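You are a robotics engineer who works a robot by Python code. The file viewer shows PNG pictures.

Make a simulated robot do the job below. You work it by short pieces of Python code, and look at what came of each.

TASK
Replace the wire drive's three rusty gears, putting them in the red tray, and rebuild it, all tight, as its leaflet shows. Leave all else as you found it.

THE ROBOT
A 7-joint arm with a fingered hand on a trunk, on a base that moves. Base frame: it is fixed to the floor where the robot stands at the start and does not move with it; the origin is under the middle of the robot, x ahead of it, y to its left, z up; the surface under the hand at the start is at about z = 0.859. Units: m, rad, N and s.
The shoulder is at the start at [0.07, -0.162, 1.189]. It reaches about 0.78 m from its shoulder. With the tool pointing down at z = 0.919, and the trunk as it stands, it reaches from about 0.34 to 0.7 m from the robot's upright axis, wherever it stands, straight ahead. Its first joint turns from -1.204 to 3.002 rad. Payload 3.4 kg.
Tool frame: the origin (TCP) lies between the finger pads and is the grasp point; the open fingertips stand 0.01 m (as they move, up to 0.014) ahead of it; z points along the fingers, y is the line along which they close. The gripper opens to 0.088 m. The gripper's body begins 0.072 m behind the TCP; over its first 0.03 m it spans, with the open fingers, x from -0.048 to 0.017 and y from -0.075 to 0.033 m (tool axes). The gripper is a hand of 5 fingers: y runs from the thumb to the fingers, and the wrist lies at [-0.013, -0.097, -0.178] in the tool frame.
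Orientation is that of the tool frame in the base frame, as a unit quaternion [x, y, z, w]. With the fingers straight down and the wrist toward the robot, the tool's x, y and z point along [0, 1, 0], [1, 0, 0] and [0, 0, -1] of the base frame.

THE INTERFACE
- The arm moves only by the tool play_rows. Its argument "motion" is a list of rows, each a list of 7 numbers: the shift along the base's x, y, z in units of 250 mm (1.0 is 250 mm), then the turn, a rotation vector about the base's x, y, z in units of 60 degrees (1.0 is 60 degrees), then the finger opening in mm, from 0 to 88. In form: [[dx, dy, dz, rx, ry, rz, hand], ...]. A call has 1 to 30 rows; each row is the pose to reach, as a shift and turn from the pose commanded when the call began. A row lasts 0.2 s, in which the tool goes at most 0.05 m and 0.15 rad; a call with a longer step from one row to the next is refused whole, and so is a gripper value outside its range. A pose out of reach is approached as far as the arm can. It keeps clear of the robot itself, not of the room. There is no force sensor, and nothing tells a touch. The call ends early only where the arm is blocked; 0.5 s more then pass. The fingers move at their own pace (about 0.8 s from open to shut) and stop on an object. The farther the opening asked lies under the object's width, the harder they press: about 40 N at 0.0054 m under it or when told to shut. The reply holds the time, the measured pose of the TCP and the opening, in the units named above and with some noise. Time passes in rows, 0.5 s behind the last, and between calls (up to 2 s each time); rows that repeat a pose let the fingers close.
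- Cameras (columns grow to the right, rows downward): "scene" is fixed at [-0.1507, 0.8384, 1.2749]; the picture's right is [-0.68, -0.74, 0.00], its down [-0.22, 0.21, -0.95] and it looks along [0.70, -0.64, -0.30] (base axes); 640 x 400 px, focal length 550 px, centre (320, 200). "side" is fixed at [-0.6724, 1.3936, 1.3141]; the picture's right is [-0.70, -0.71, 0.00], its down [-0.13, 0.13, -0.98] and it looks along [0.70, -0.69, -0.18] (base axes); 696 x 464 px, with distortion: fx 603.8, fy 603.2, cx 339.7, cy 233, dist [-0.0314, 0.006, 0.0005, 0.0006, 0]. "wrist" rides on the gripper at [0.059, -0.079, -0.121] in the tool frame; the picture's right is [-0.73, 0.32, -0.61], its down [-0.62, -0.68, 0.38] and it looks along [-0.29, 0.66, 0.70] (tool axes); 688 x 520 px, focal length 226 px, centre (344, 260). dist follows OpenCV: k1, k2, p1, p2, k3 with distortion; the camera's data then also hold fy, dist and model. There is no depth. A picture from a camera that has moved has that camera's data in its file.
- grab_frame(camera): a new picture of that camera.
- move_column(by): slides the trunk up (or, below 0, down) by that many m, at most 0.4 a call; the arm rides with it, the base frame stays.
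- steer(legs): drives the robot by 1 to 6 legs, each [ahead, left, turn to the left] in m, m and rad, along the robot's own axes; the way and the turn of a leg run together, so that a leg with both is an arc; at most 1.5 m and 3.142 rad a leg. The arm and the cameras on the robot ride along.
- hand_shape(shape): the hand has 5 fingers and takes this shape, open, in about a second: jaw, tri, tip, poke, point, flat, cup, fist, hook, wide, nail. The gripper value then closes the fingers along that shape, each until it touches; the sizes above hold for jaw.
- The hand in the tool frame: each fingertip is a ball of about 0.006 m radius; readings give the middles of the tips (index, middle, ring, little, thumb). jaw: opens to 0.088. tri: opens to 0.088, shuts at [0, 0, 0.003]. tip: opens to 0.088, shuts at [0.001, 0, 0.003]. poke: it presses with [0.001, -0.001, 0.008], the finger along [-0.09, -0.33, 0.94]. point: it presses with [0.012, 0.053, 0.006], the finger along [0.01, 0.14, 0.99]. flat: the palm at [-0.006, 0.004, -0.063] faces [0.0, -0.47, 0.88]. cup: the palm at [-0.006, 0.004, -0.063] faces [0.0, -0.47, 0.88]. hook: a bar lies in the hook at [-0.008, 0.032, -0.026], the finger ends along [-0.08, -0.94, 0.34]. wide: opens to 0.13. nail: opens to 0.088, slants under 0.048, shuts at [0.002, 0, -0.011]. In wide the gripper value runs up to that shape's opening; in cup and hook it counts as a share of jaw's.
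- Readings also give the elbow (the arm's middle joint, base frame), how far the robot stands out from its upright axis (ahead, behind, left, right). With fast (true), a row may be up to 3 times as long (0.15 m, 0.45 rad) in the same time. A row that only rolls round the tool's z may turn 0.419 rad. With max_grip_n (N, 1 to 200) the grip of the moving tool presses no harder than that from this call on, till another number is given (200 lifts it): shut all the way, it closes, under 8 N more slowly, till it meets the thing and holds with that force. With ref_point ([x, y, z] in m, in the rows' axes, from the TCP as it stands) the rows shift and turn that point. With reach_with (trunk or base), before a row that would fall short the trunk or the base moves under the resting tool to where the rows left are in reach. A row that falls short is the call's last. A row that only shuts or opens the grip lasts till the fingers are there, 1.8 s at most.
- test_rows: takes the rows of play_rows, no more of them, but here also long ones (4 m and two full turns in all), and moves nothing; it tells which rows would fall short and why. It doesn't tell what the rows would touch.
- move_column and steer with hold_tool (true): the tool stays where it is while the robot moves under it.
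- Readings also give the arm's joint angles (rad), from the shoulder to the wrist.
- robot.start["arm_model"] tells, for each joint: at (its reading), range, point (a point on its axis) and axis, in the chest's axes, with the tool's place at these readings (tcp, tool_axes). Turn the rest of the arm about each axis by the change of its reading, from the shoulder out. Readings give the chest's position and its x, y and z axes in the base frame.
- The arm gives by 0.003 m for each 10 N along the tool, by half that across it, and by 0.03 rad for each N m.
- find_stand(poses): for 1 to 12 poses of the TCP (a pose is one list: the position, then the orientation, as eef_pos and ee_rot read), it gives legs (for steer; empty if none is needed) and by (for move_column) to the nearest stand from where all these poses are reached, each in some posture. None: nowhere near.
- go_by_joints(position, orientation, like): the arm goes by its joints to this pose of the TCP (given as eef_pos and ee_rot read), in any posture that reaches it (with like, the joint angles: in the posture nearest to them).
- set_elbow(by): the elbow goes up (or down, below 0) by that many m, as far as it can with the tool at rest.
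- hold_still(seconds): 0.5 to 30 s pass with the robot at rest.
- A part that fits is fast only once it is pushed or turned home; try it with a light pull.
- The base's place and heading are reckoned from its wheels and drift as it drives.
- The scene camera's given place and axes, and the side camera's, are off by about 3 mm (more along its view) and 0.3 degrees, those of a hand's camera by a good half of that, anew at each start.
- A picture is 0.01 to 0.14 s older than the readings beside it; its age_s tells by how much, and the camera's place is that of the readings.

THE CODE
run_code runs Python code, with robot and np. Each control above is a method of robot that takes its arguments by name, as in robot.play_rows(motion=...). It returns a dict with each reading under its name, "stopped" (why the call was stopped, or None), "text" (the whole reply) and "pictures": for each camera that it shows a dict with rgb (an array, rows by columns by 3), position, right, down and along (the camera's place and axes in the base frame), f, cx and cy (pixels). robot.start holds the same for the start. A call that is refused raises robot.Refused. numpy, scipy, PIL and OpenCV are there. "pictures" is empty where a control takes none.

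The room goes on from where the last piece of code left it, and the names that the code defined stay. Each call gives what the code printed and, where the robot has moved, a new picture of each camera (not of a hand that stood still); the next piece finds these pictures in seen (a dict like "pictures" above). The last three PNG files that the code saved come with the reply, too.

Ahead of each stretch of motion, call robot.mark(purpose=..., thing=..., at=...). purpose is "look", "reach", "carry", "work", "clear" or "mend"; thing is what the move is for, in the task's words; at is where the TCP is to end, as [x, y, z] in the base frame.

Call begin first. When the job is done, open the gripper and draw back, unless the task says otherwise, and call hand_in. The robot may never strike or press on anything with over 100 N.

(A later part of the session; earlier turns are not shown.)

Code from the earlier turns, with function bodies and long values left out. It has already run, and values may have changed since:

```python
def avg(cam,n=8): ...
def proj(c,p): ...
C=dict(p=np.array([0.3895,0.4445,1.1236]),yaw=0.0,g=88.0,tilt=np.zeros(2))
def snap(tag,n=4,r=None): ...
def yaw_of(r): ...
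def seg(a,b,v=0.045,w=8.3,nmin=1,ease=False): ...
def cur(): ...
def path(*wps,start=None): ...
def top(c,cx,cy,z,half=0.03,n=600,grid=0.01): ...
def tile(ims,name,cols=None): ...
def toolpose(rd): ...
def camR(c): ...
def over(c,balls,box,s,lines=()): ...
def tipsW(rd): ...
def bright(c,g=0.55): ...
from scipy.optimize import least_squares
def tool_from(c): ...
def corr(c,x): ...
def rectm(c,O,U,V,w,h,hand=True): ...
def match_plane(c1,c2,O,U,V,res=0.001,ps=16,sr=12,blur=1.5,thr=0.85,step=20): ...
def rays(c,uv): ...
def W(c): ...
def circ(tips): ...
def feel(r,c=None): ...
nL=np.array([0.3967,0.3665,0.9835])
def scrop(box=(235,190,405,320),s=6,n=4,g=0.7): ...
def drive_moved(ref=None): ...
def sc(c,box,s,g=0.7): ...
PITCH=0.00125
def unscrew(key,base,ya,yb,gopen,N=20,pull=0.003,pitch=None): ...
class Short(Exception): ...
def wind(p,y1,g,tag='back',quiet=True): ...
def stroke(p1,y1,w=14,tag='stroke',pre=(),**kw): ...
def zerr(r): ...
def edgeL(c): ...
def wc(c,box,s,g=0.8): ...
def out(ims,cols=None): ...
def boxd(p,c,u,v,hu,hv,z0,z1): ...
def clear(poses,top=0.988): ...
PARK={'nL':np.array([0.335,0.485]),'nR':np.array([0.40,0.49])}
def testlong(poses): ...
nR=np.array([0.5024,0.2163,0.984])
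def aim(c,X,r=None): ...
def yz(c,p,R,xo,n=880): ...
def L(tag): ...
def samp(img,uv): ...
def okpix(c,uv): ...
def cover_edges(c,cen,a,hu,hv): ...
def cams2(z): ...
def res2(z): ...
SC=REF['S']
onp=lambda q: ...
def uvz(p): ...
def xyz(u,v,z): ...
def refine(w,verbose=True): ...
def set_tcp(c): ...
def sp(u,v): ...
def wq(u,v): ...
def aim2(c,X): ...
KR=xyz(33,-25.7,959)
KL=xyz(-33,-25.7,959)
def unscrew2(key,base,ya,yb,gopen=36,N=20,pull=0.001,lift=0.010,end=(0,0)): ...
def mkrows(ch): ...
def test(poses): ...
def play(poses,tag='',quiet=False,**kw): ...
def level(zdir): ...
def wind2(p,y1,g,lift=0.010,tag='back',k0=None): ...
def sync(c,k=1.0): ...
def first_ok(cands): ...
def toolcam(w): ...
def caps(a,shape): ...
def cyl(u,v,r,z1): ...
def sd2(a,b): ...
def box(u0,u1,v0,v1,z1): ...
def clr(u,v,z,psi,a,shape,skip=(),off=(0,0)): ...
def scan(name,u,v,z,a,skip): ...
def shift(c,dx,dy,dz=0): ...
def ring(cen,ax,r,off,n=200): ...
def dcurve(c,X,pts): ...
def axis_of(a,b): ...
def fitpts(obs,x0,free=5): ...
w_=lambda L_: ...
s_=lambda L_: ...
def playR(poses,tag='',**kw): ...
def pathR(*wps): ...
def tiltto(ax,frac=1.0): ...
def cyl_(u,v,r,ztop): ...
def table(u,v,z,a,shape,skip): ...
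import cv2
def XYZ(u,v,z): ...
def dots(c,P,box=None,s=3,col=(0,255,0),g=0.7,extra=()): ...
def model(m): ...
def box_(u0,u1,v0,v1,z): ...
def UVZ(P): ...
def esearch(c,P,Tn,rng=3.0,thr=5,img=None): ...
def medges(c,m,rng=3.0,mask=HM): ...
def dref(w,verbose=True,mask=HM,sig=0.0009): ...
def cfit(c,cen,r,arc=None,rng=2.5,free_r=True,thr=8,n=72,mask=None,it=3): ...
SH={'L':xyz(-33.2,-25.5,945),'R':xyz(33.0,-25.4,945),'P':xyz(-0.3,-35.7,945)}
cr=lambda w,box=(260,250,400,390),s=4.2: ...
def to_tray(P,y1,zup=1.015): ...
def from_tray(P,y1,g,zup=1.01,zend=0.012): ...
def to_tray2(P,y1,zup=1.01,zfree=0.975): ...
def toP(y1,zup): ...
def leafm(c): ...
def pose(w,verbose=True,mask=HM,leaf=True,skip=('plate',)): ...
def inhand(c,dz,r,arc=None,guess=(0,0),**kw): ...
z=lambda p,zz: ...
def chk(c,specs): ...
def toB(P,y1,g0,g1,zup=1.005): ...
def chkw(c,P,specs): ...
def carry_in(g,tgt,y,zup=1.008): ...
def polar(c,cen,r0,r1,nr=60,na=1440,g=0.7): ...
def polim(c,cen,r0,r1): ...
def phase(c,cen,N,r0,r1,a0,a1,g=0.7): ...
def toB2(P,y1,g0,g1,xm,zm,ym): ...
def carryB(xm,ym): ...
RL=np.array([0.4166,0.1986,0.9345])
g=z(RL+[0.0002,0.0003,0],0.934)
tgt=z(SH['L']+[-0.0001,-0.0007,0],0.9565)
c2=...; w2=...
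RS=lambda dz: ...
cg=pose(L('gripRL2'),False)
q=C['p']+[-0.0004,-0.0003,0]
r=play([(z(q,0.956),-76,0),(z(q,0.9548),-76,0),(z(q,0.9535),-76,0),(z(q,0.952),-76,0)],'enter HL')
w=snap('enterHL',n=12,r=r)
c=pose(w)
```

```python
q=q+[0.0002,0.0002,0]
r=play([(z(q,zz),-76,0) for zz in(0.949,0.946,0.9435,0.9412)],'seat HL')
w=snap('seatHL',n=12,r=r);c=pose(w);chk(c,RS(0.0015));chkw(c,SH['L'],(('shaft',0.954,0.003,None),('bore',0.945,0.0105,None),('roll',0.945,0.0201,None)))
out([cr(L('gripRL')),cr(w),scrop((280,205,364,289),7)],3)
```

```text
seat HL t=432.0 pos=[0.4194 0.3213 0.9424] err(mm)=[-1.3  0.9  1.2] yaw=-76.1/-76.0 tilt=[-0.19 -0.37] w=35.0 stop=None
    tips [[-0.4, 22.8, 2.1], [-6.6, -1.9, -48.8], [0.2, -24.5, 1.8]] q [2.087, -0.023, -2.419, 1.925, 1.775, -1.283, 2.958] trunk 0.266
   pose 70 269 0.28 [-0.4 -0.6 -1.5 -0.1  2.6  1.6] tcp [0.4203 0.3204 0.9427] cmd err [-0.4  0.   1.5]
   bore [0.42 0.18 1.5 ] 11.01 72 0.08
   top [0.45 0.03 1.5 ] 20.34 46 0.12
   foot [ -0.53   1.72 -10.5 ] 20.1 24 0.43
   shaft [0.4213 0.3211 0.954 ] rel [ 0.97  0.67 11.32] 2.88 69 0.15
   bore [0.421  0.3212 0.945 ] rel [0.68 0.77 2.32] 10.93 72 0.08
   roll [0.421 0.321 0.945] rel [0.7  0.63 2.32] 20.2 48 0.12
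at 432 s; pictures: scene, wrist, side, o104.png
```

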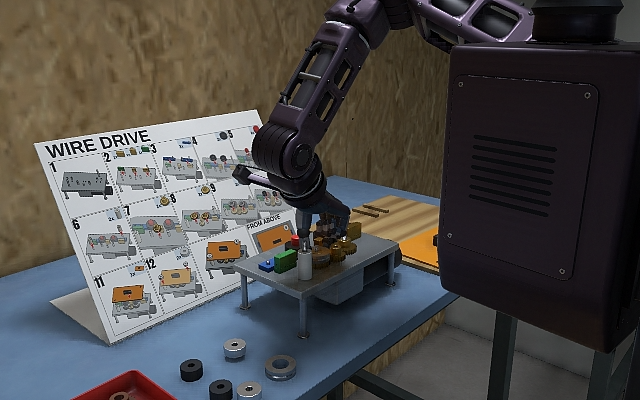

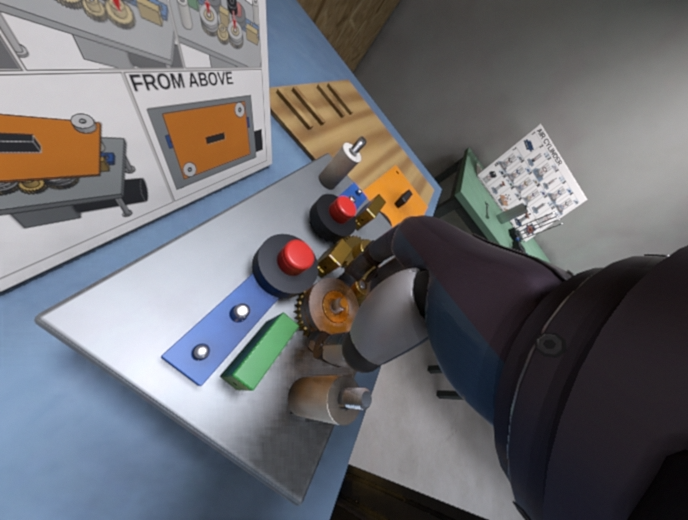

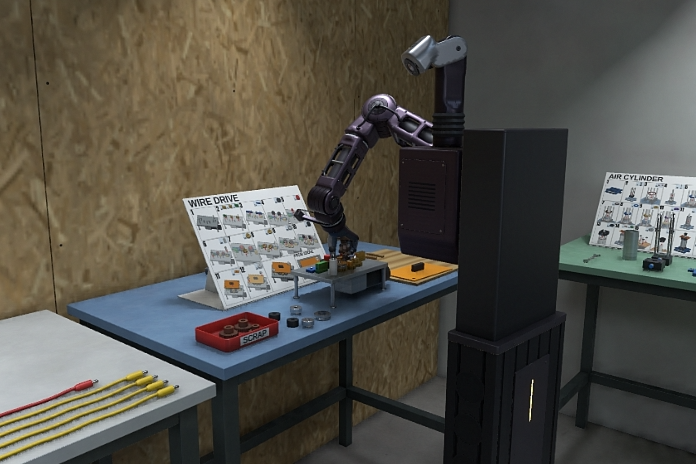

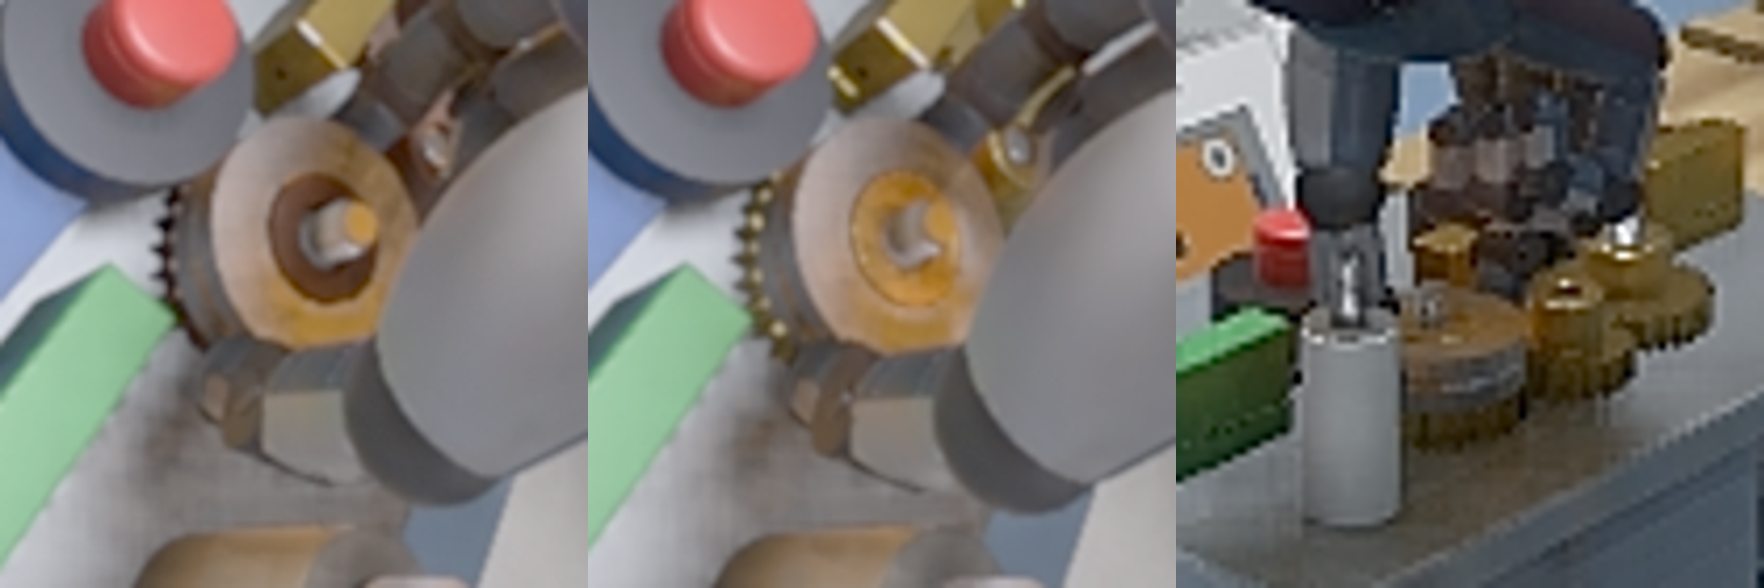

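```python
for a in(24,27): print(a,[(psi,clr(33,-25.4,943,psi,a,'tip',('rollR','park','hubR','shR'))) for psi in(-100,-98,-96,-94,-92,-90,-88,-46,-44,-42,-40,-38)])
p0=z(q,0.943);RR=z(PARK['rR'],0.8605)
def toLeft(P,y1,g0,g1,zup=1.005,zend=0.016,xm=0.385):
    y0=C['yaw']
    return path((p0+[0,0,0.010],y0,g0),(p0+[0,0,0.03],y0,g0),([p0[0],p0[1]+0.008,zup-0.005],y0+8,g1),([xm,0.42,zup+0.005],y0+(y1-y0)*0.65,g1),([P[0]+0.008,P[1]-0.005,0.965],y1,g1),(z(P,0.915),y1,g1),(P+[0,0,zend+0.012],y1,g1),(P+[0,0,zend],y1,g1),start=(p0,y0,g0))
ps=first_ok([toLeft(RR,y,42,50,xm=xm) for y in(10,20) for xm in(0.385,0.40)])
robot.mark(purpose='clear',thing='left drive roll',at=(p0+[0,0,0.03]).tolist())
play([(p0,-76,42)],'open',quiet=True)
robot.mark(purpose='reach',thing='right drive roll',at=RR.tolist())
r=play(ps,'above rR');w=snap('aboveRR2',n=12,r=r);c=set_tcp(W(w));print(c['tcp'])
chkw(c,RR,(('bore',0.8628,0.0106,None),('top',0.8628,0.0201,None),('foot',0.8508,0.0201,'near')))
out([top(bright(c,0.7),*RR[:2],0.8628,0.04,700),scrop((280,205,364,289),8.3)],2)
```

```text
24 [(-100, (0.3, 'gC')), (-98, (1.3, 'gC')), (-96, (2.2, 'gC')), (-94, (1.8, 'pin')), (-92, (0.9, 'pin')), (-90, (0.1, 'pin')), (-88, (-0.8, 'pin')), (-46, (-1.5, 'gR')), (-44, (-0.8, 'gR')), (-42, (0.0, 'gR')), (-40, (0.9, 'gR')), (-38, (0.8, 'prR'))]
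27 [(-100, (-0.4, 'gC')), (-98, (0.6, 'gC')), (-96, (1.7, 'gC')), (-94, (1.2, 'pin')), (-92, (0.2, 'pin')), (-90, (-0.8, 'pin')), (-88, (-1.8, 'pin')), (-46, (-3.2, 'gR')), (-44, (-2.4, 'gR')), (-42, (-1.6, 'gR')), (-40, (-0.7, 'gR')), (-38, (0.2, 'gR'))]
path 0 17 {'drive': 0.032, 'tray': 0.124, 'leaf': 0.161}
above rR t=436.6 pos=[0.327  0.4705 0.8759] err(mm)=[-0.4  1.5 -0.6] yaw=9.8/10.0 tilt=[ 0.01 -0.16] w=52.0 stop=None
    tips [[0.2, 30.8, 3.2], [-7.7, -3.8, -40.3], [-0.5, -31.3, 3.1]] q [1.717, -0.14, -2.227, 2.229, 0.749, -1.415, 2.447] trunk 0.266
[0.3258 0.4686 0.8765]
   bore [0.326  0.4683 0.8628] rel [  0.14  -0.39 -13.71] 10.57 72 0.09
   top [0.3261 0.4685 0.8628] rel [  0.26  -0.18 -13.71] 19.66 61 0.12
   foot [0.3284 0.4676 0.8508] rel [  2.54  -1.08 -25.71] 20.1 39 0.18
at 437 s; pictures: scene, wrist, side, o105.png
```

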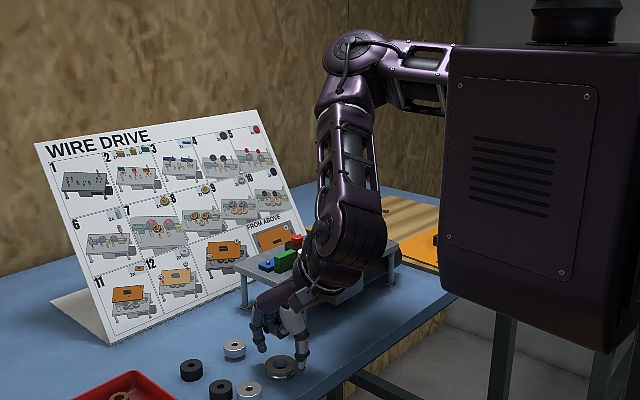

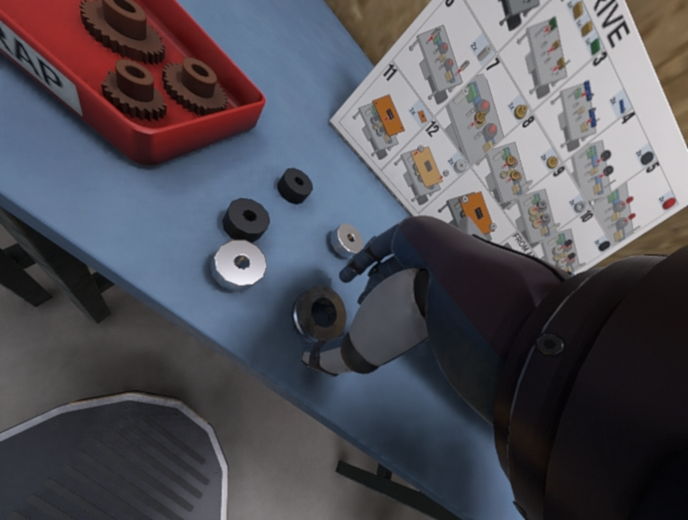

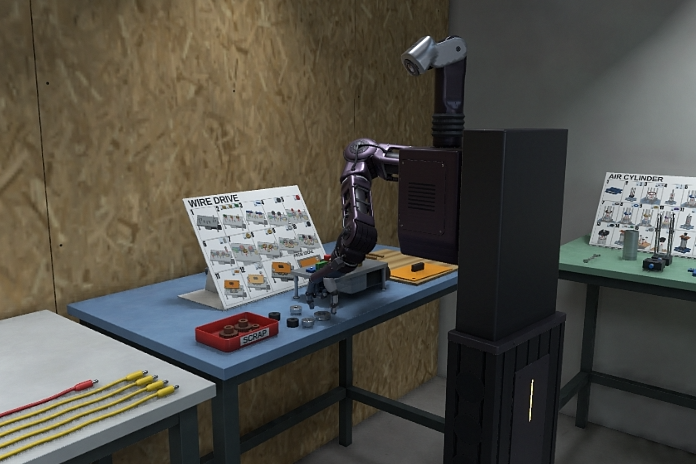

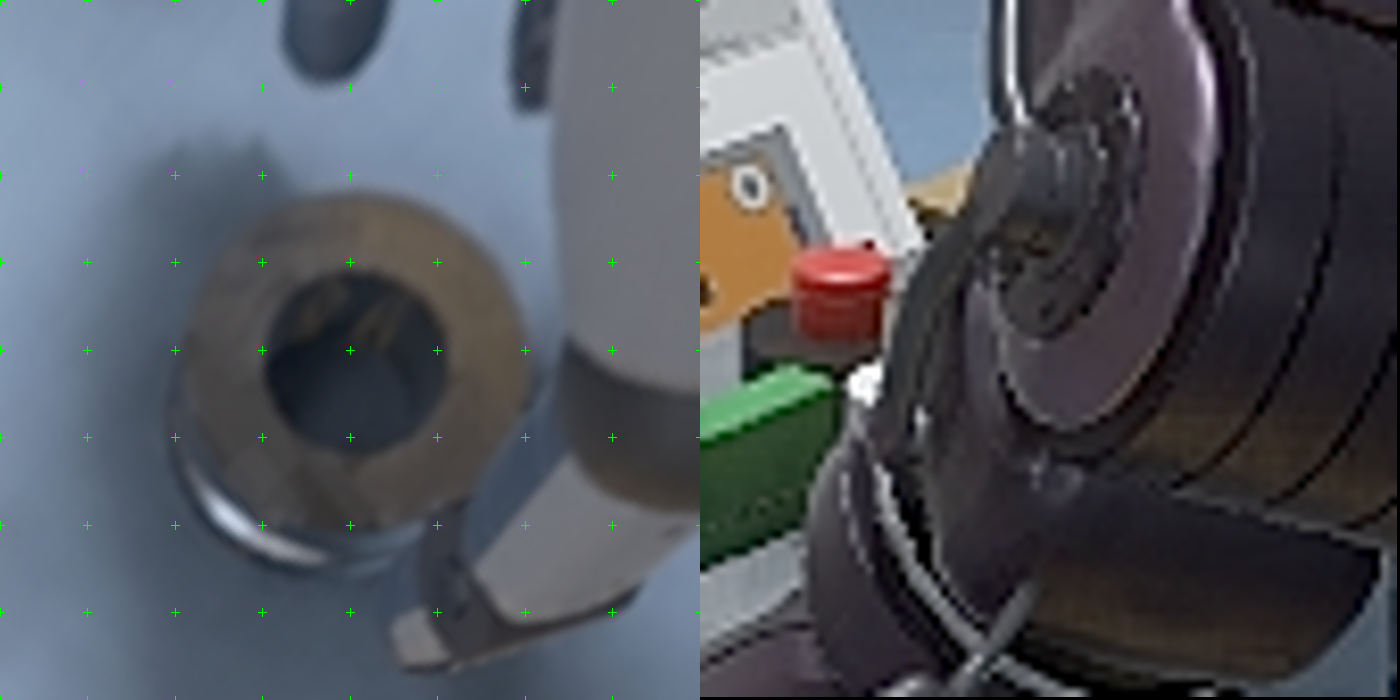

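```python
g=z(RR+[0.0004,-0.0006,0],0.8608)
r=play([(g+[0,0,0.007],10,45),(g,10,45),(g,10,0)],'grip rR',max_grip_n=7)
w=snap('gripRR2',n=12,r=r);c=set_tcp(W(w));print(c['tcp']);chk(c,RS(0.002))
tgt=z(SH['R']+[-0.0002,-0.0004,0],0.9565)
def carryRR(xm,y2):
    return path((g+[0,0,0.005],10,0),(g+[0,0,0.02],10,0),(z(g+[0.003,0,0],0.92),8,0),([0.345,0.46,0.975],-3,0),([xm,0.41,1.005],-30,0),([0.425,0.33,1.003],y2,0),(z(tgt+[0,0.02,0],0.982),-90,0),(z(tgt+[0,0.002,0],0.971),-95,0),(z(tgt,0.963),-95,0),(z(tgt,0.958),-95,0),(tgt,-95,0))
if 0.032<r['width']<0.041:
    ps=first_ok([carryRR(xm,y2) for xm in(0.39,0.405) for y2 in(-65,-55)])
    robot.mark(purpose='carry',thing='right drive roll',at=z(SH['R'],0.943).tolist())
    r=play(ps,'over hub R');w2=snap('overHR',n=12,r=r);c2=pose(w2);chk(c2,RS(0.002));chkw(c2,SH['R'],(('shaft',0.954,0.003,None),))
    out([cr(w),cr(w2),scrop((300,205,384,289),7)],3)
```

```text
grip rR t=438.4 pos=[0.328  0.4694 0.8616] err(mm)=[0.2 1.  0.8] yaw=9.7/10.0 tilt=[ 0.09 -0.07] w=33.7 stop=None
    tips [[0.1, 22.1, 3.5], [-7.2, -2.5, -43.7], [-0.3, -25.0, 1.6]] q [1.677, -0.143, -2.26, 2.201, 0.709, -1.412, 2.452] trunk 0.266
[0.3272 0.4693 0.8624]
   bore [-2.33  0.55  2.  ] 10.49 72 0.07
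   top [ 0.78 -0.27  2.  ] 20.03 28 0.36
   foot [  0.37  -0.55 -10.  ] 20.1 27 0.15
path 0 22 {'drive': -0.008, 'tray': 0.204, 'leaf': 0.13}
over hub R t=443.4 pos=[0.4286 0.255  0.9568] err(mm)=[1.1 0.1 0.3] yaw=-95.3/-95.0 tilt=[-0.23  0.01] w=33.8 stop=None
    tips [[0.1, 22.1, 3.5], [-7.2, -1.6, -49.8], [1.3, -24.5, 2.5]] q [2.133, 0.12, -2.524, 1.894, 1.915, -1.299, 2.993] trunk 0.266
   pose 0 234 0.18 [ 0.3 -0.1  0.2  1.3 -0.5 -0.8] tcp [0.4279 0.254  0.9573] cmd err [ 0.4 -0.9  0.8]
   bore [1.75 1.75 2.  ] 10.4 72 0.1
   top [2.02 1.27 2.  ] 19.18 35 0.32
   foot [  0.02  -0.93 -10.  ] 20.1 24 0.23
   shaft [0.4272 0.2547 0.954 ] rel [-0.64  0.66 -3.34] 3.65 66 0.32
at 443 s; pictures: scene, wrist, side, o106.png
```

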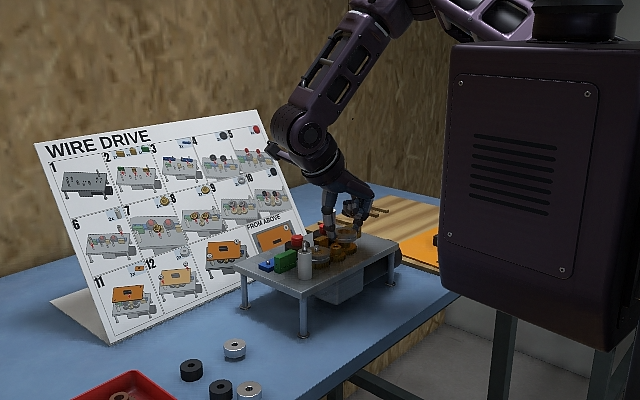

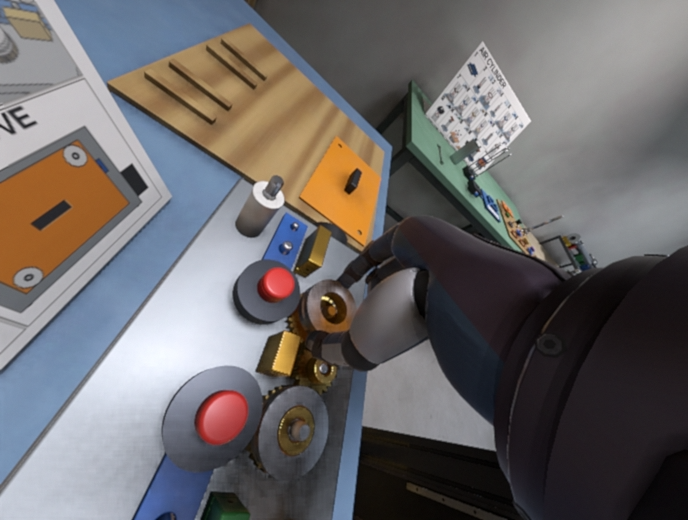

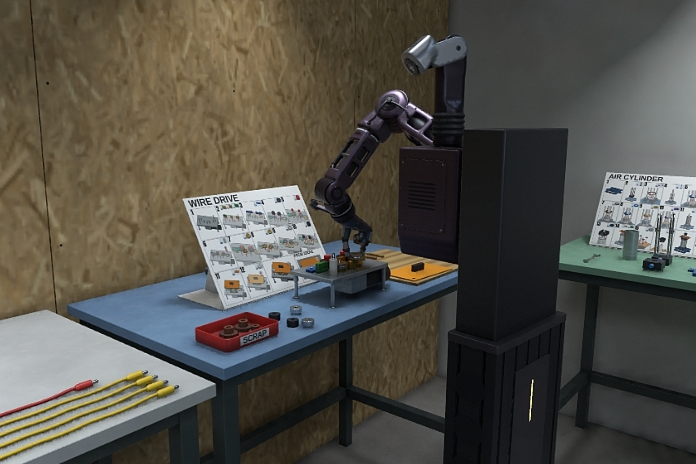

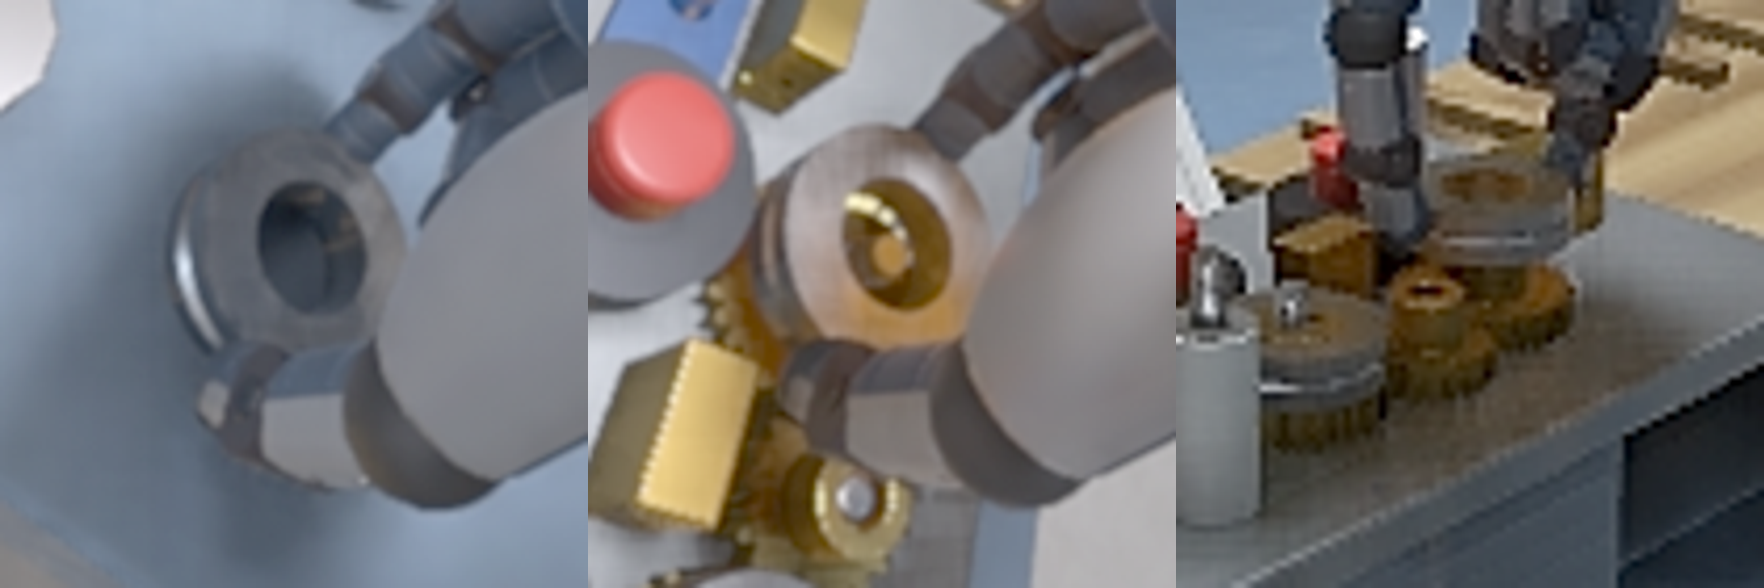

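```python
def fit5(c,circs,x0,prior=(0.002,0.002,0.0012,0.04,0.04),rng=2.2,mask=None,thr=6):
    """circs: (radius, offset along the axis, arc); x: centre of the top face rel. to the TCP, two slopes"""
    x=np.array(x0,float);t=np.arange(72)/72*2*np.pi;d=c['position']-c['tcp'];d[2]=0;d/=np.linalg.norm(d)
    def pts(x):
        ax=np.array([x[3],x[4],1.]);ax/=np.linalg.norm(ax);a=np.cross([0,1.,0],ax);a/=np.linalg.norm(a);b=np.cross(ax,a);P=[];T=[]
        for r_,off,arc in circs:
            k=np.ones(72,bool) if arc is None else ((np.cos(t)*d[0]+np.sin(t)*d[1])*(1 if arc=='near' else -1)>-0.1)
            O=np.outer(np.cos(t[k]),a)+np.outer(np.sin(t[k]),b);P.append(c['tcp']+x[:3]+off*ax+r_*O);T.append(np.cross(ax,O))
        return np.vstack(P),np.vstack(T)
    for it in range(4):
        P,T=pts(x);U,n,ok,g=esearch(c,P,T,rng if it<2 else 1.5,thr)
        if mask is not None: ok&=mask[U[:,1].astype(int),U[:,0].astype(int)]==0
        s=least_squares(lambda x:np.r_[((proj(c,pts(x)[0])-U)*n).sum(1)[ok]/0.3/np.sqrt(max(1,ok.sum()/25)),(x-x0)/prior],x,x_scale=[1e-3]*3+[.03]*2,loss='soft_l1',f_scale=0.4);x=s.x
    print('   fit5',np.round(x[:3]*1000,2),'lean deg',np.round(np.degrees(x[3:]),1),ok.sum(),round(float(np.median(abs(((proj(c,pts(x)[0])-U)*n).sum(1)[ok]))),2))
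    return x,pts(x)[0],U[ok]
HM2=np.zeros((520,688),np.uint8);cv2.fillPoly(HM2,[np.array([(304,332),(316,327),(346,329),(350,312),(360,298),(400,280),(400,400),(304,400)]),np.array([(333,280),(350,255),(375,262),(352,292)])],1)
RC=((0.0106,0,None),(0.02005,0,None),(0.0201,-0.012,'near'))
ims=[]
for cc,x0 in((pose(L('overHL'),False),[0.0005,0.0004,0.0015,0,0]),(set_tcp(W(L('gripRR2'))),[-0.0013,0.0003,0.0008,0,0]),(c2,[0.001,0.001,0.0008,0,0])):
    x,P,U=fit5(cc,RC,np.array(x0),mask=HM2);ims.append(dots(cc,P,(290,270,365,345),7.8,g=0.6,extra=[(U,(255,0,255))]))
out(ims,3)
scn=bright(dict(SC,rgb=avg('scene',16)['rgb']),0.6);cen=c2['tcp']+x[:3];ax=np.array([x[3],x[4],1.])
rings=[ring(cen,ax,0.0201,0,60),ring(cen,ax,0.0201,-0.012,60),ring(z(SH['L'],0.945),np.array([0,0,1.]),0.0201,0,60),ring(z(SH['P'],0.945),np.array([0,0,1.]),0.0083,0,40)]
out([dots(scn,np.vstack(rings),(305,215,365,270),14,g=1),top(bright(c2,0.6),*SH['R'][:2],0.954,0.025,770)],2)
```

```text
fit5 [0.82 0.85 2.15] lean deg [ 1.3 -0.9] 120 0.13
   fit5 [-0.98 -0.2   0.02] lean deg [-0.5 -0.4] 114 0.08
   fit5 [0.9  0.78 0.26] lean deg [ 1.  -1.1] 127 0.1
at 443 s; pictures: o107.png, o108.png
```

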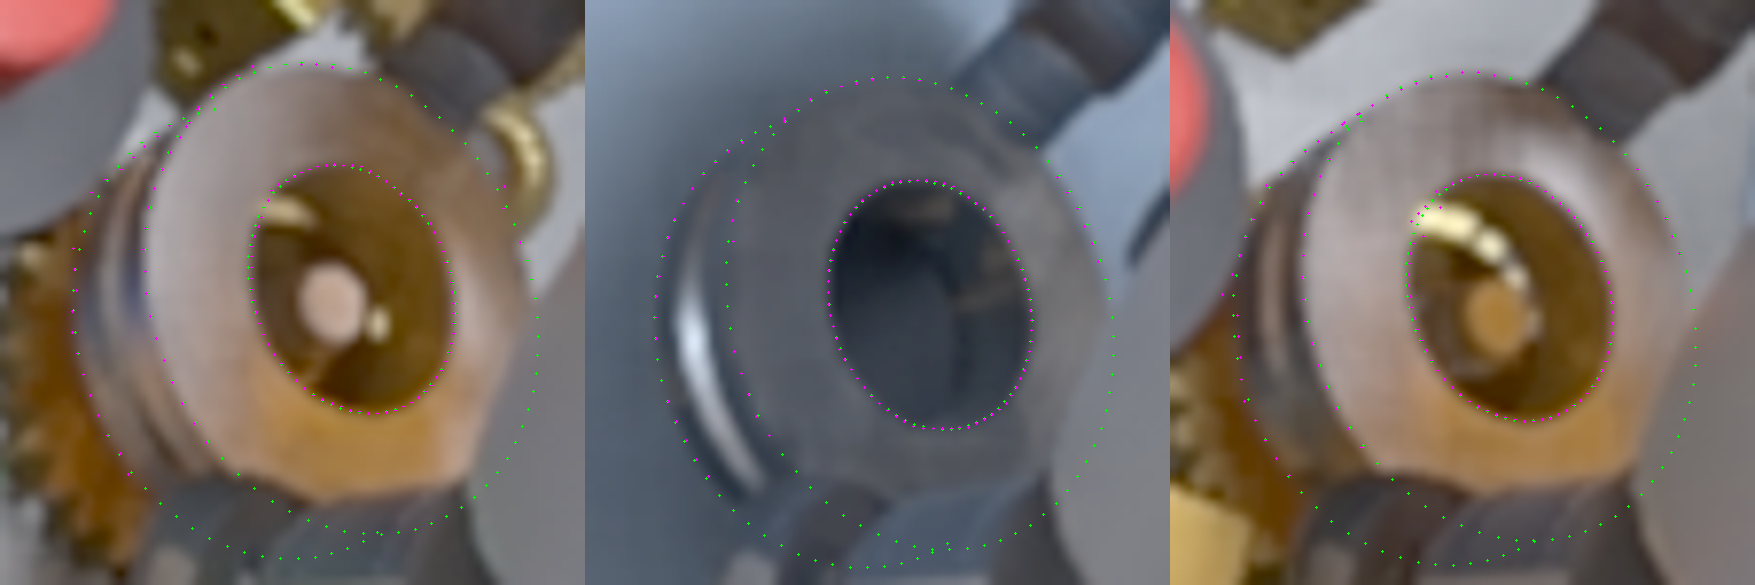

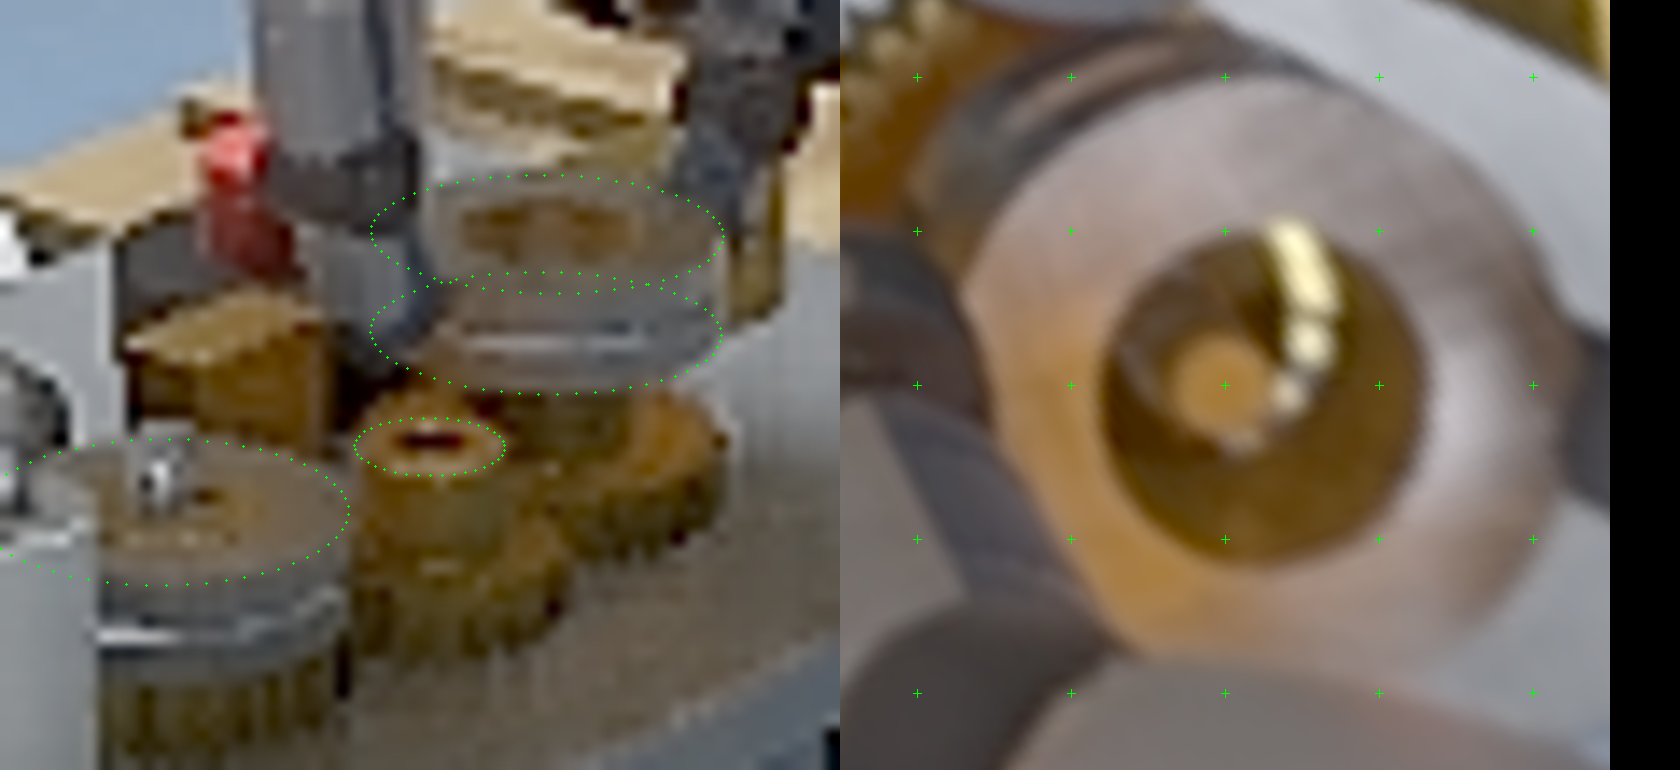

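```python
robot.mark(purpose='work',thing='right drive roll',at=z(SH['R'],0.9445).tolist())
q=C['p']+[-0.0007,0.0002,0]
r=play([(z(q,0.9568),-95,0),(z(q,0.956),-95,0),(z(q,0.9548),-95,0),(z(q,0.953),-95,0)],'enter HR')
w=snap('enterHR',n=12,r=r);c=pose(w);x,P,U=fit5(c,RC,np.array([0.0009,0.0008,0.0003,0,0]),mask=HM2);chkw(c,SH['R'],(('shaft',0.954,0.003,None),))
if c['tcp'][2]<0.9543 and x[2]<0.0012:
    r=play([(z(q,zz),-95,0) for zz in(0.950,0.947,0.9445,0.9422)],'seat HR')
    w=snap('seatHR',n=12,r=r);c=pose(w);x,P,U=fit5(c,RC[:2],np.array([0.0009,0.0008,0.0006,0,0]),mask=HM2);chkw(c,SH['R'],(('shaft',0.954,0.003,None),('bore',0.945,0.0105,None)))
out([cr(L('enterHR')),cr(w),scrop((300,205,384,289),7)],3)
```

```text
enter HR t=444.5 pos=[0.4264 0.2549 0.9535] err(mm)=[-0.4 -0.2  0.5] yaw=-95.3/-95.0 tilt=[-0.11  0.01] w=33.7 stop=None
    tips [[0.1, 22.1, 3.5], [-7.2, -1.6, -49.8], [1.3, -24.5, 2.5]] q [2.124, 0.115, -2.525, 1.888, 1.911, -1.293, 2.997] trunk 0.266
   pose 0 232 0.15 [ 0.4 -0.5 -0.4  0.1  0.3  1.2] tcp [0.4281 0.2548 0.9537] cmd err [ 1.3 -0.3  0.7]
   fit5 [ 0.54  0.57 -0.67] lean deg [ 2.4 -0.3] 124 0.15
   shaft [0.4275 0.2552 0.954 ] rel [-0.54  0.41  0.26] 3.15 72 0.09
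seat HR t=445.6 pos=[0.4273 0.2552 0.9436] err(mm)=[0.5 0.1 1.4] yaw=-95.3/-95.0 tilt=[-0.23  0.01] w=33.6 stop=None
    tips [[0.1, 22.1, 3.5], [-7.2, -1.6, -49.8], [-1.2, -24.6, 1.6]] q [2.1, 0.108, -2.532, 1.885, 1.895, -1.281, 3.014] trunk 0.266
   pose 0 233 0.17 [ 0.4 -0.   0.3  0.7  0.1 -0.2] tcp [0.4272 0.2549 0.9447] cmd err [ 0.4 -0.2  2.5]
   fit5 [0.86 1.89 2.14] lean deg [ 1.  -0.7] 103 0.25
   shaft [0.4275 0.2552 0.954 ] rel [0.29 0.31 9.34] 3.15 69 0.19
   bore [0.4273 0.2556 0.945 ] rel [0.07 0.69 0.34] 11.06 72 0.09
at 446 s; pictures: scene, wrist, side, o109.png
```

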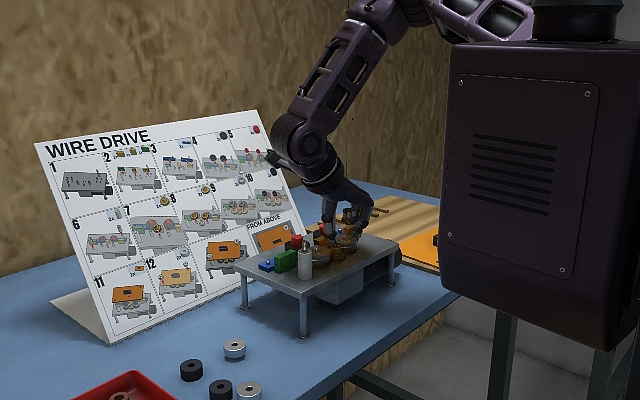

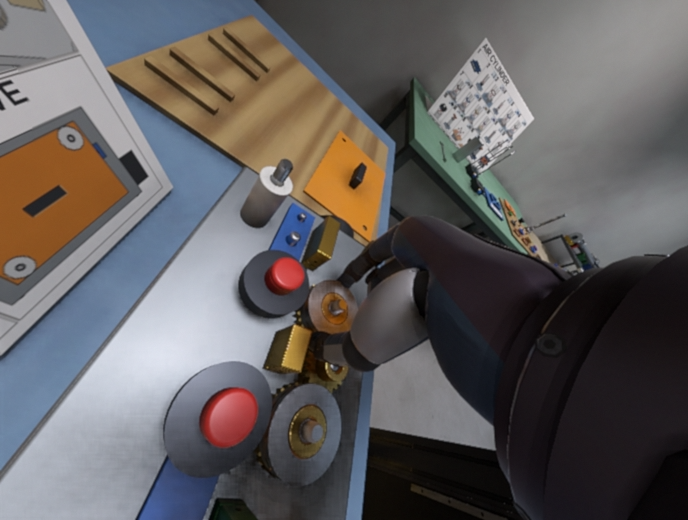

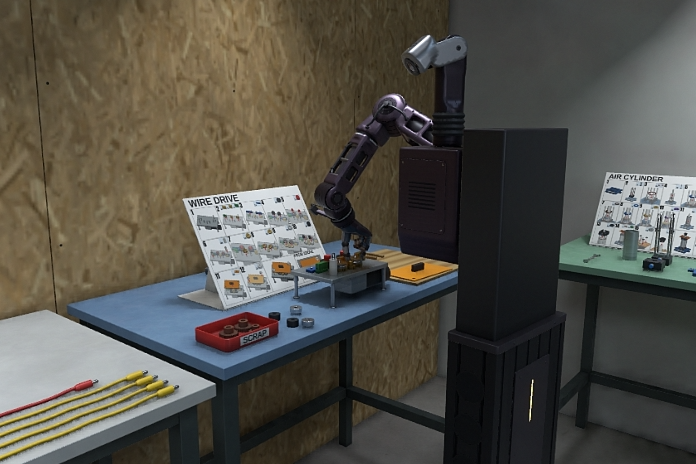

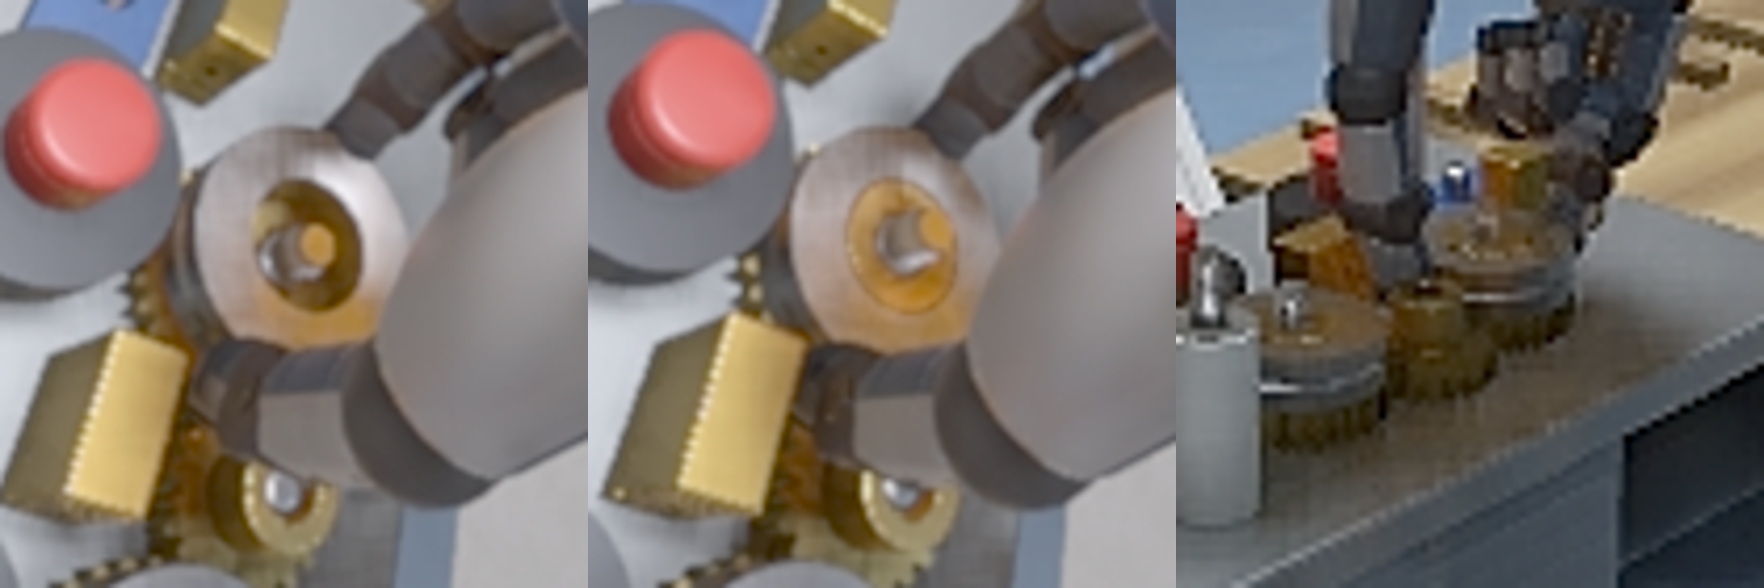

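```python
print(KL,KR,nL,nR,PITCH)
for t in('downKR','turnKR1','turnKR2','backKR','parkKR','turnKL1','parkKL'):
    w=L(t);print(t,w['cmd'],w.get('read',{}).get('width'),w.get('read',{}).get('eef_pos'),w.get('read',{}).get('fingertips',[0]*5)[::4])
out([cr(L(t)) for t in('aboveKR','downKR','turnKR1','turnKR2','parkKR','parkedKR')],3)
```

```text
{'nL': 1499.0, 'nR': 1512.0, 'kR': 1307.0, 'kL': 1285.0}
[0.4209 0.321  0.959 ] [0.4275 0.2554 0.959 ] [0.3967 0.3665 0.9835] [0.5024 0.2163 0.984 ] 0.00125
downKR (array([0.4286, 0.2544, 0.9602]), -75.0, 38.0) 0.0374 [0.4274, 0.2554, 0.9592] [[0.0063, 0.0253, 0.0038], [0.0002, -0.0263, 0.0024]]
turnKR1 (array([0.4286, 0.2544, 0.9617]), 5.0, 0.0) 0.0183 [0.4274, 0.2545, 0.9603] [[0.0062, 0.015, 0.003], [-0.0004, -0.0161, 0.0014]]
turnKR2 (array([0.4278, 0.2549, 0.9624]), 190.0, 0.0) 0.0169 [0.4273, 0.2568, 0.9611] [[0.0065, 0.0146, 0.0029], [0.0013, -0.0164, 0.002]]
backKR (array([0.4286, 0.2544, 0.9618]), -75.0, 36.0) 0.0361 [0.4262, 0.2546, 0.9606] [[0.0072, 0.0231, 0.0038], [-0.0006, -0.0254, 0.0028]]
parkKR (array([0.4  , 0.555, 0.868]), 25.0, 0.0) 0.0157 [0.399, 0.5545, 0.868] [[0.006, 0.0147, 0.0043], [-0.0014, -0.0171, 0.0022]]
turnKL1 (array([0.4209, 0.321 , 0.961 ]), 117.0, 0.0) 0.0181 [0.4229, 0.3216, 0.9615] [[0.0095, 0.0161, 0.0028], [0.0011, -0.0157, 0.0017]]
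parkKL (array([0.335 , 0.553 , 0.8683]), 30.0, 0.0) 0.0189 [0.336, 0.5552, 0.8681] [[0.0081, 0.0139, 0.0027], [0.0002, -0.0154, 0.0021]]
at 446 s; pictures: o110.png
```

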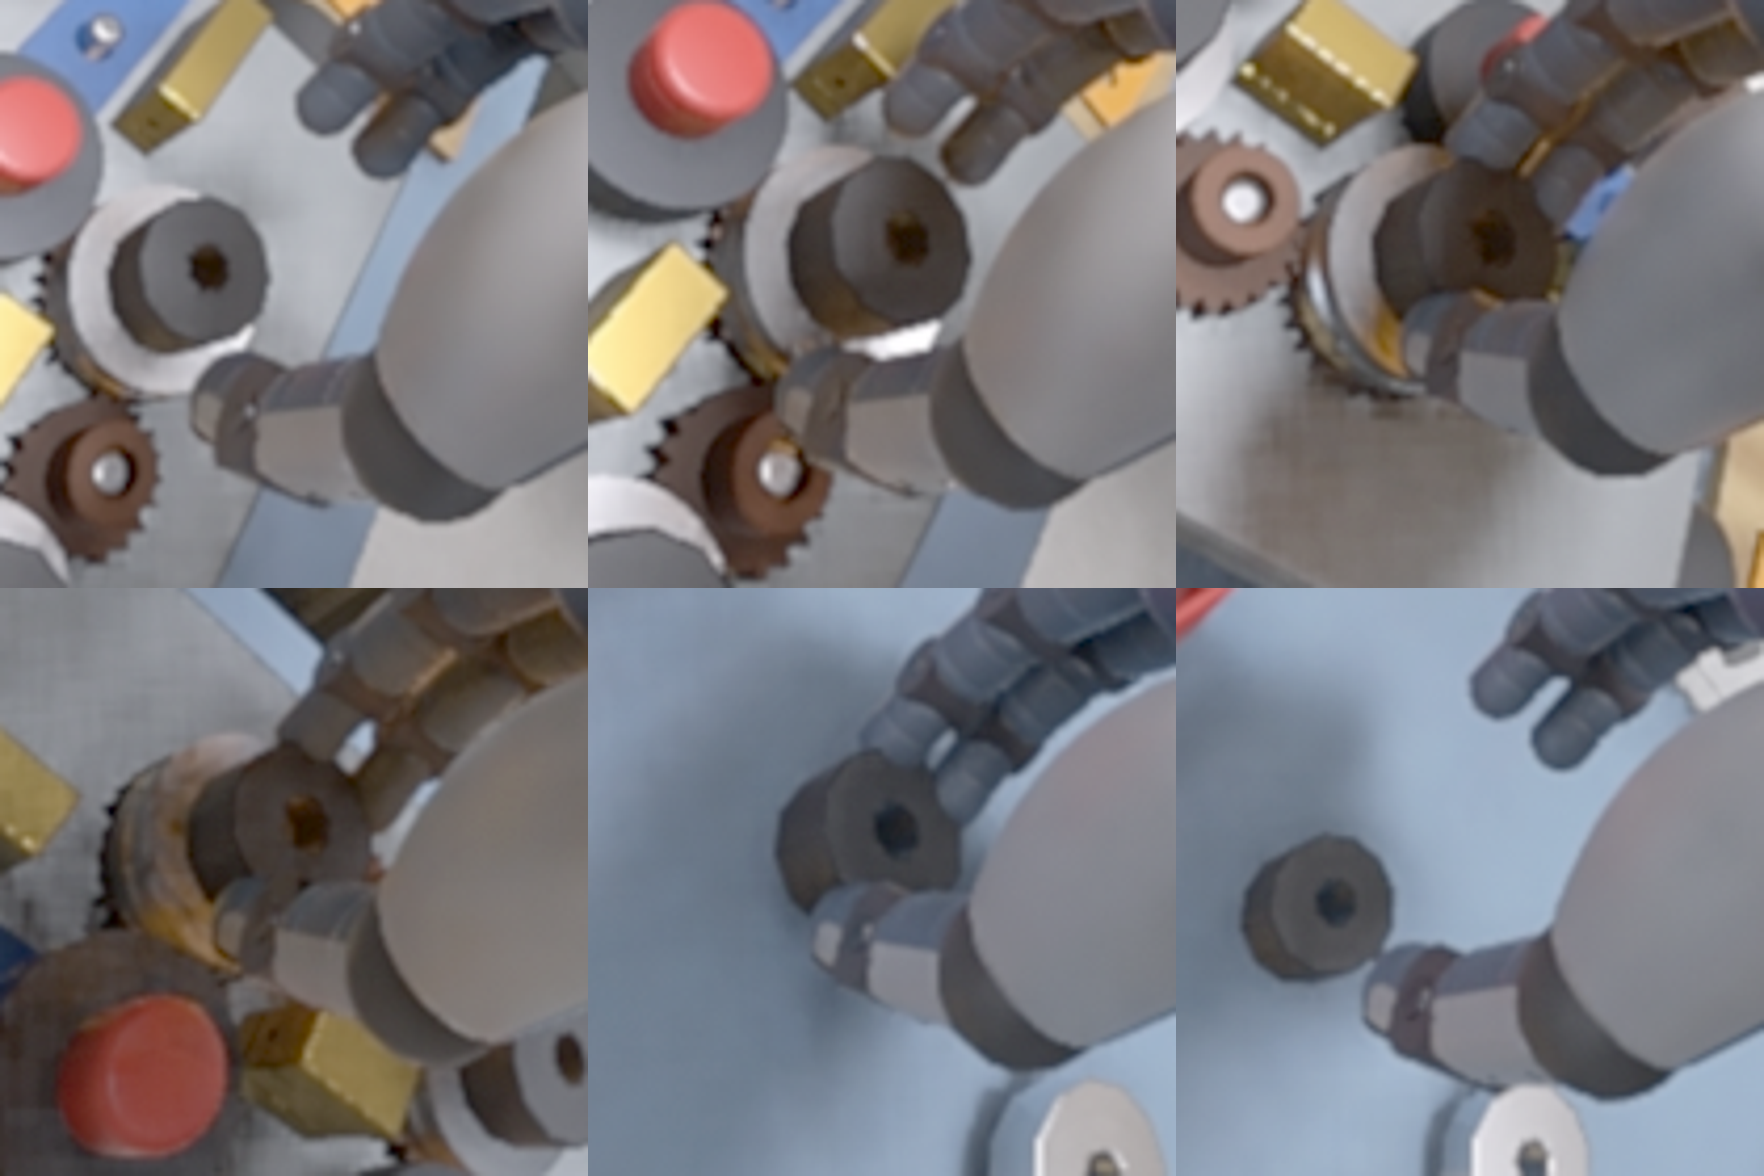

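```python
cc=set_tcp(W(L('aboveRR2')))
for k,zz,r_ in(('kL',0.866,0.0132),('kR',0.866,0.0132),('nL',0.867,0.0142),('nR',0.867,0.0142)):
    p,rr,E,res=cfit(cc,z(PARK[k],zz),r_,rng=4);p2,rr2,E2,res2=cfit(cc,z(p,zz),0.004,rng=2.5);print(k,PARK[k],np.round(p,4),round(rr*1000,1),np.round(p2,4),round(rr2*1000,1))
out([top(bright(cc,0.7),0.355,0.53,0.866,0.075,900)])
pu=z(C['p'],0.985)
for key in('kL','kR','nL','nR'):
    P=z(PARK[key],0.865);o=[]
    for y in(-40,-25,-15,-5,5,20,60,85,100,120,140):
        ps=path((pu,-95,36),([0.425,0.33,1.01],-95+(y+95)*0.45,36),([0.42,0.43,1.02],-95+(y+95)*0.85,36),(z(P,0.96),y,36),(P,y,36))
        t=test(ps);o.append((y,'ok' if not t else t[:8]))
    print(key,o)
```

```text
kL [0.3366 0.552 ] [0.3352 0.5508 0.866 ] 13.5 [0.3352 0.5509 0.866 ] 4.1
kR [0.399 0.556] [0.3959 0.5546 0.866 ] 13.4 [0.3963 0.5547 0.866 ] 3.7
nL [0.309  0.5307] [0.3073 0.5299 0.867 ] 14.3 [0.3073 0.5299 0.867 ] 4.3
nR [0.398  0.4897] [0.3964 0.4889 0.867 ] 14.8 [0.3966 0.4893 0.867 ] 3.5
kL [(-40, 'row 10, '), (-25, 'row 13, '), (-15, 'row 14, '), (-5, 'ok'), (5, 'ok'), (20, 'ok'), (60, 'ok'), (85, 'ok'), (100, 'ok'), (120, 'ok'), (140, 'ok')]
kR [(-40, 'row 10, '), (-25, 'row 13, '), (-15, 'ok'), (-5, 'ok'), (5, 'ok'), (20, 'ok'), (60, 'ok'), (85, 'ok'), (100, 'ok'), (120, 'ok'), (140, 'ok')]
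nL [(-40, 'row 10, '), (-25, 'row 13, '), (-15, 'row 14, '), (-5, 'row 17, '), (5, 'ok'), (20, 'ok'), (60, 'ok'), (85, 'ok'), (100, 'ok'), (120, 'ok'), (140, 'ok')]
nR [(-40, 'ok'), (-25, 'ok'), (-15, 'ok'), (-5, 'ok'), (5, 'ok'), (20, 'ok'), (60, 'ok'), (85, 'ok'), (100, 'ok'), (120, 'ok'), (140, 'ok')]
at 446 s; pictures: scene, wrist, side, o111.png
```

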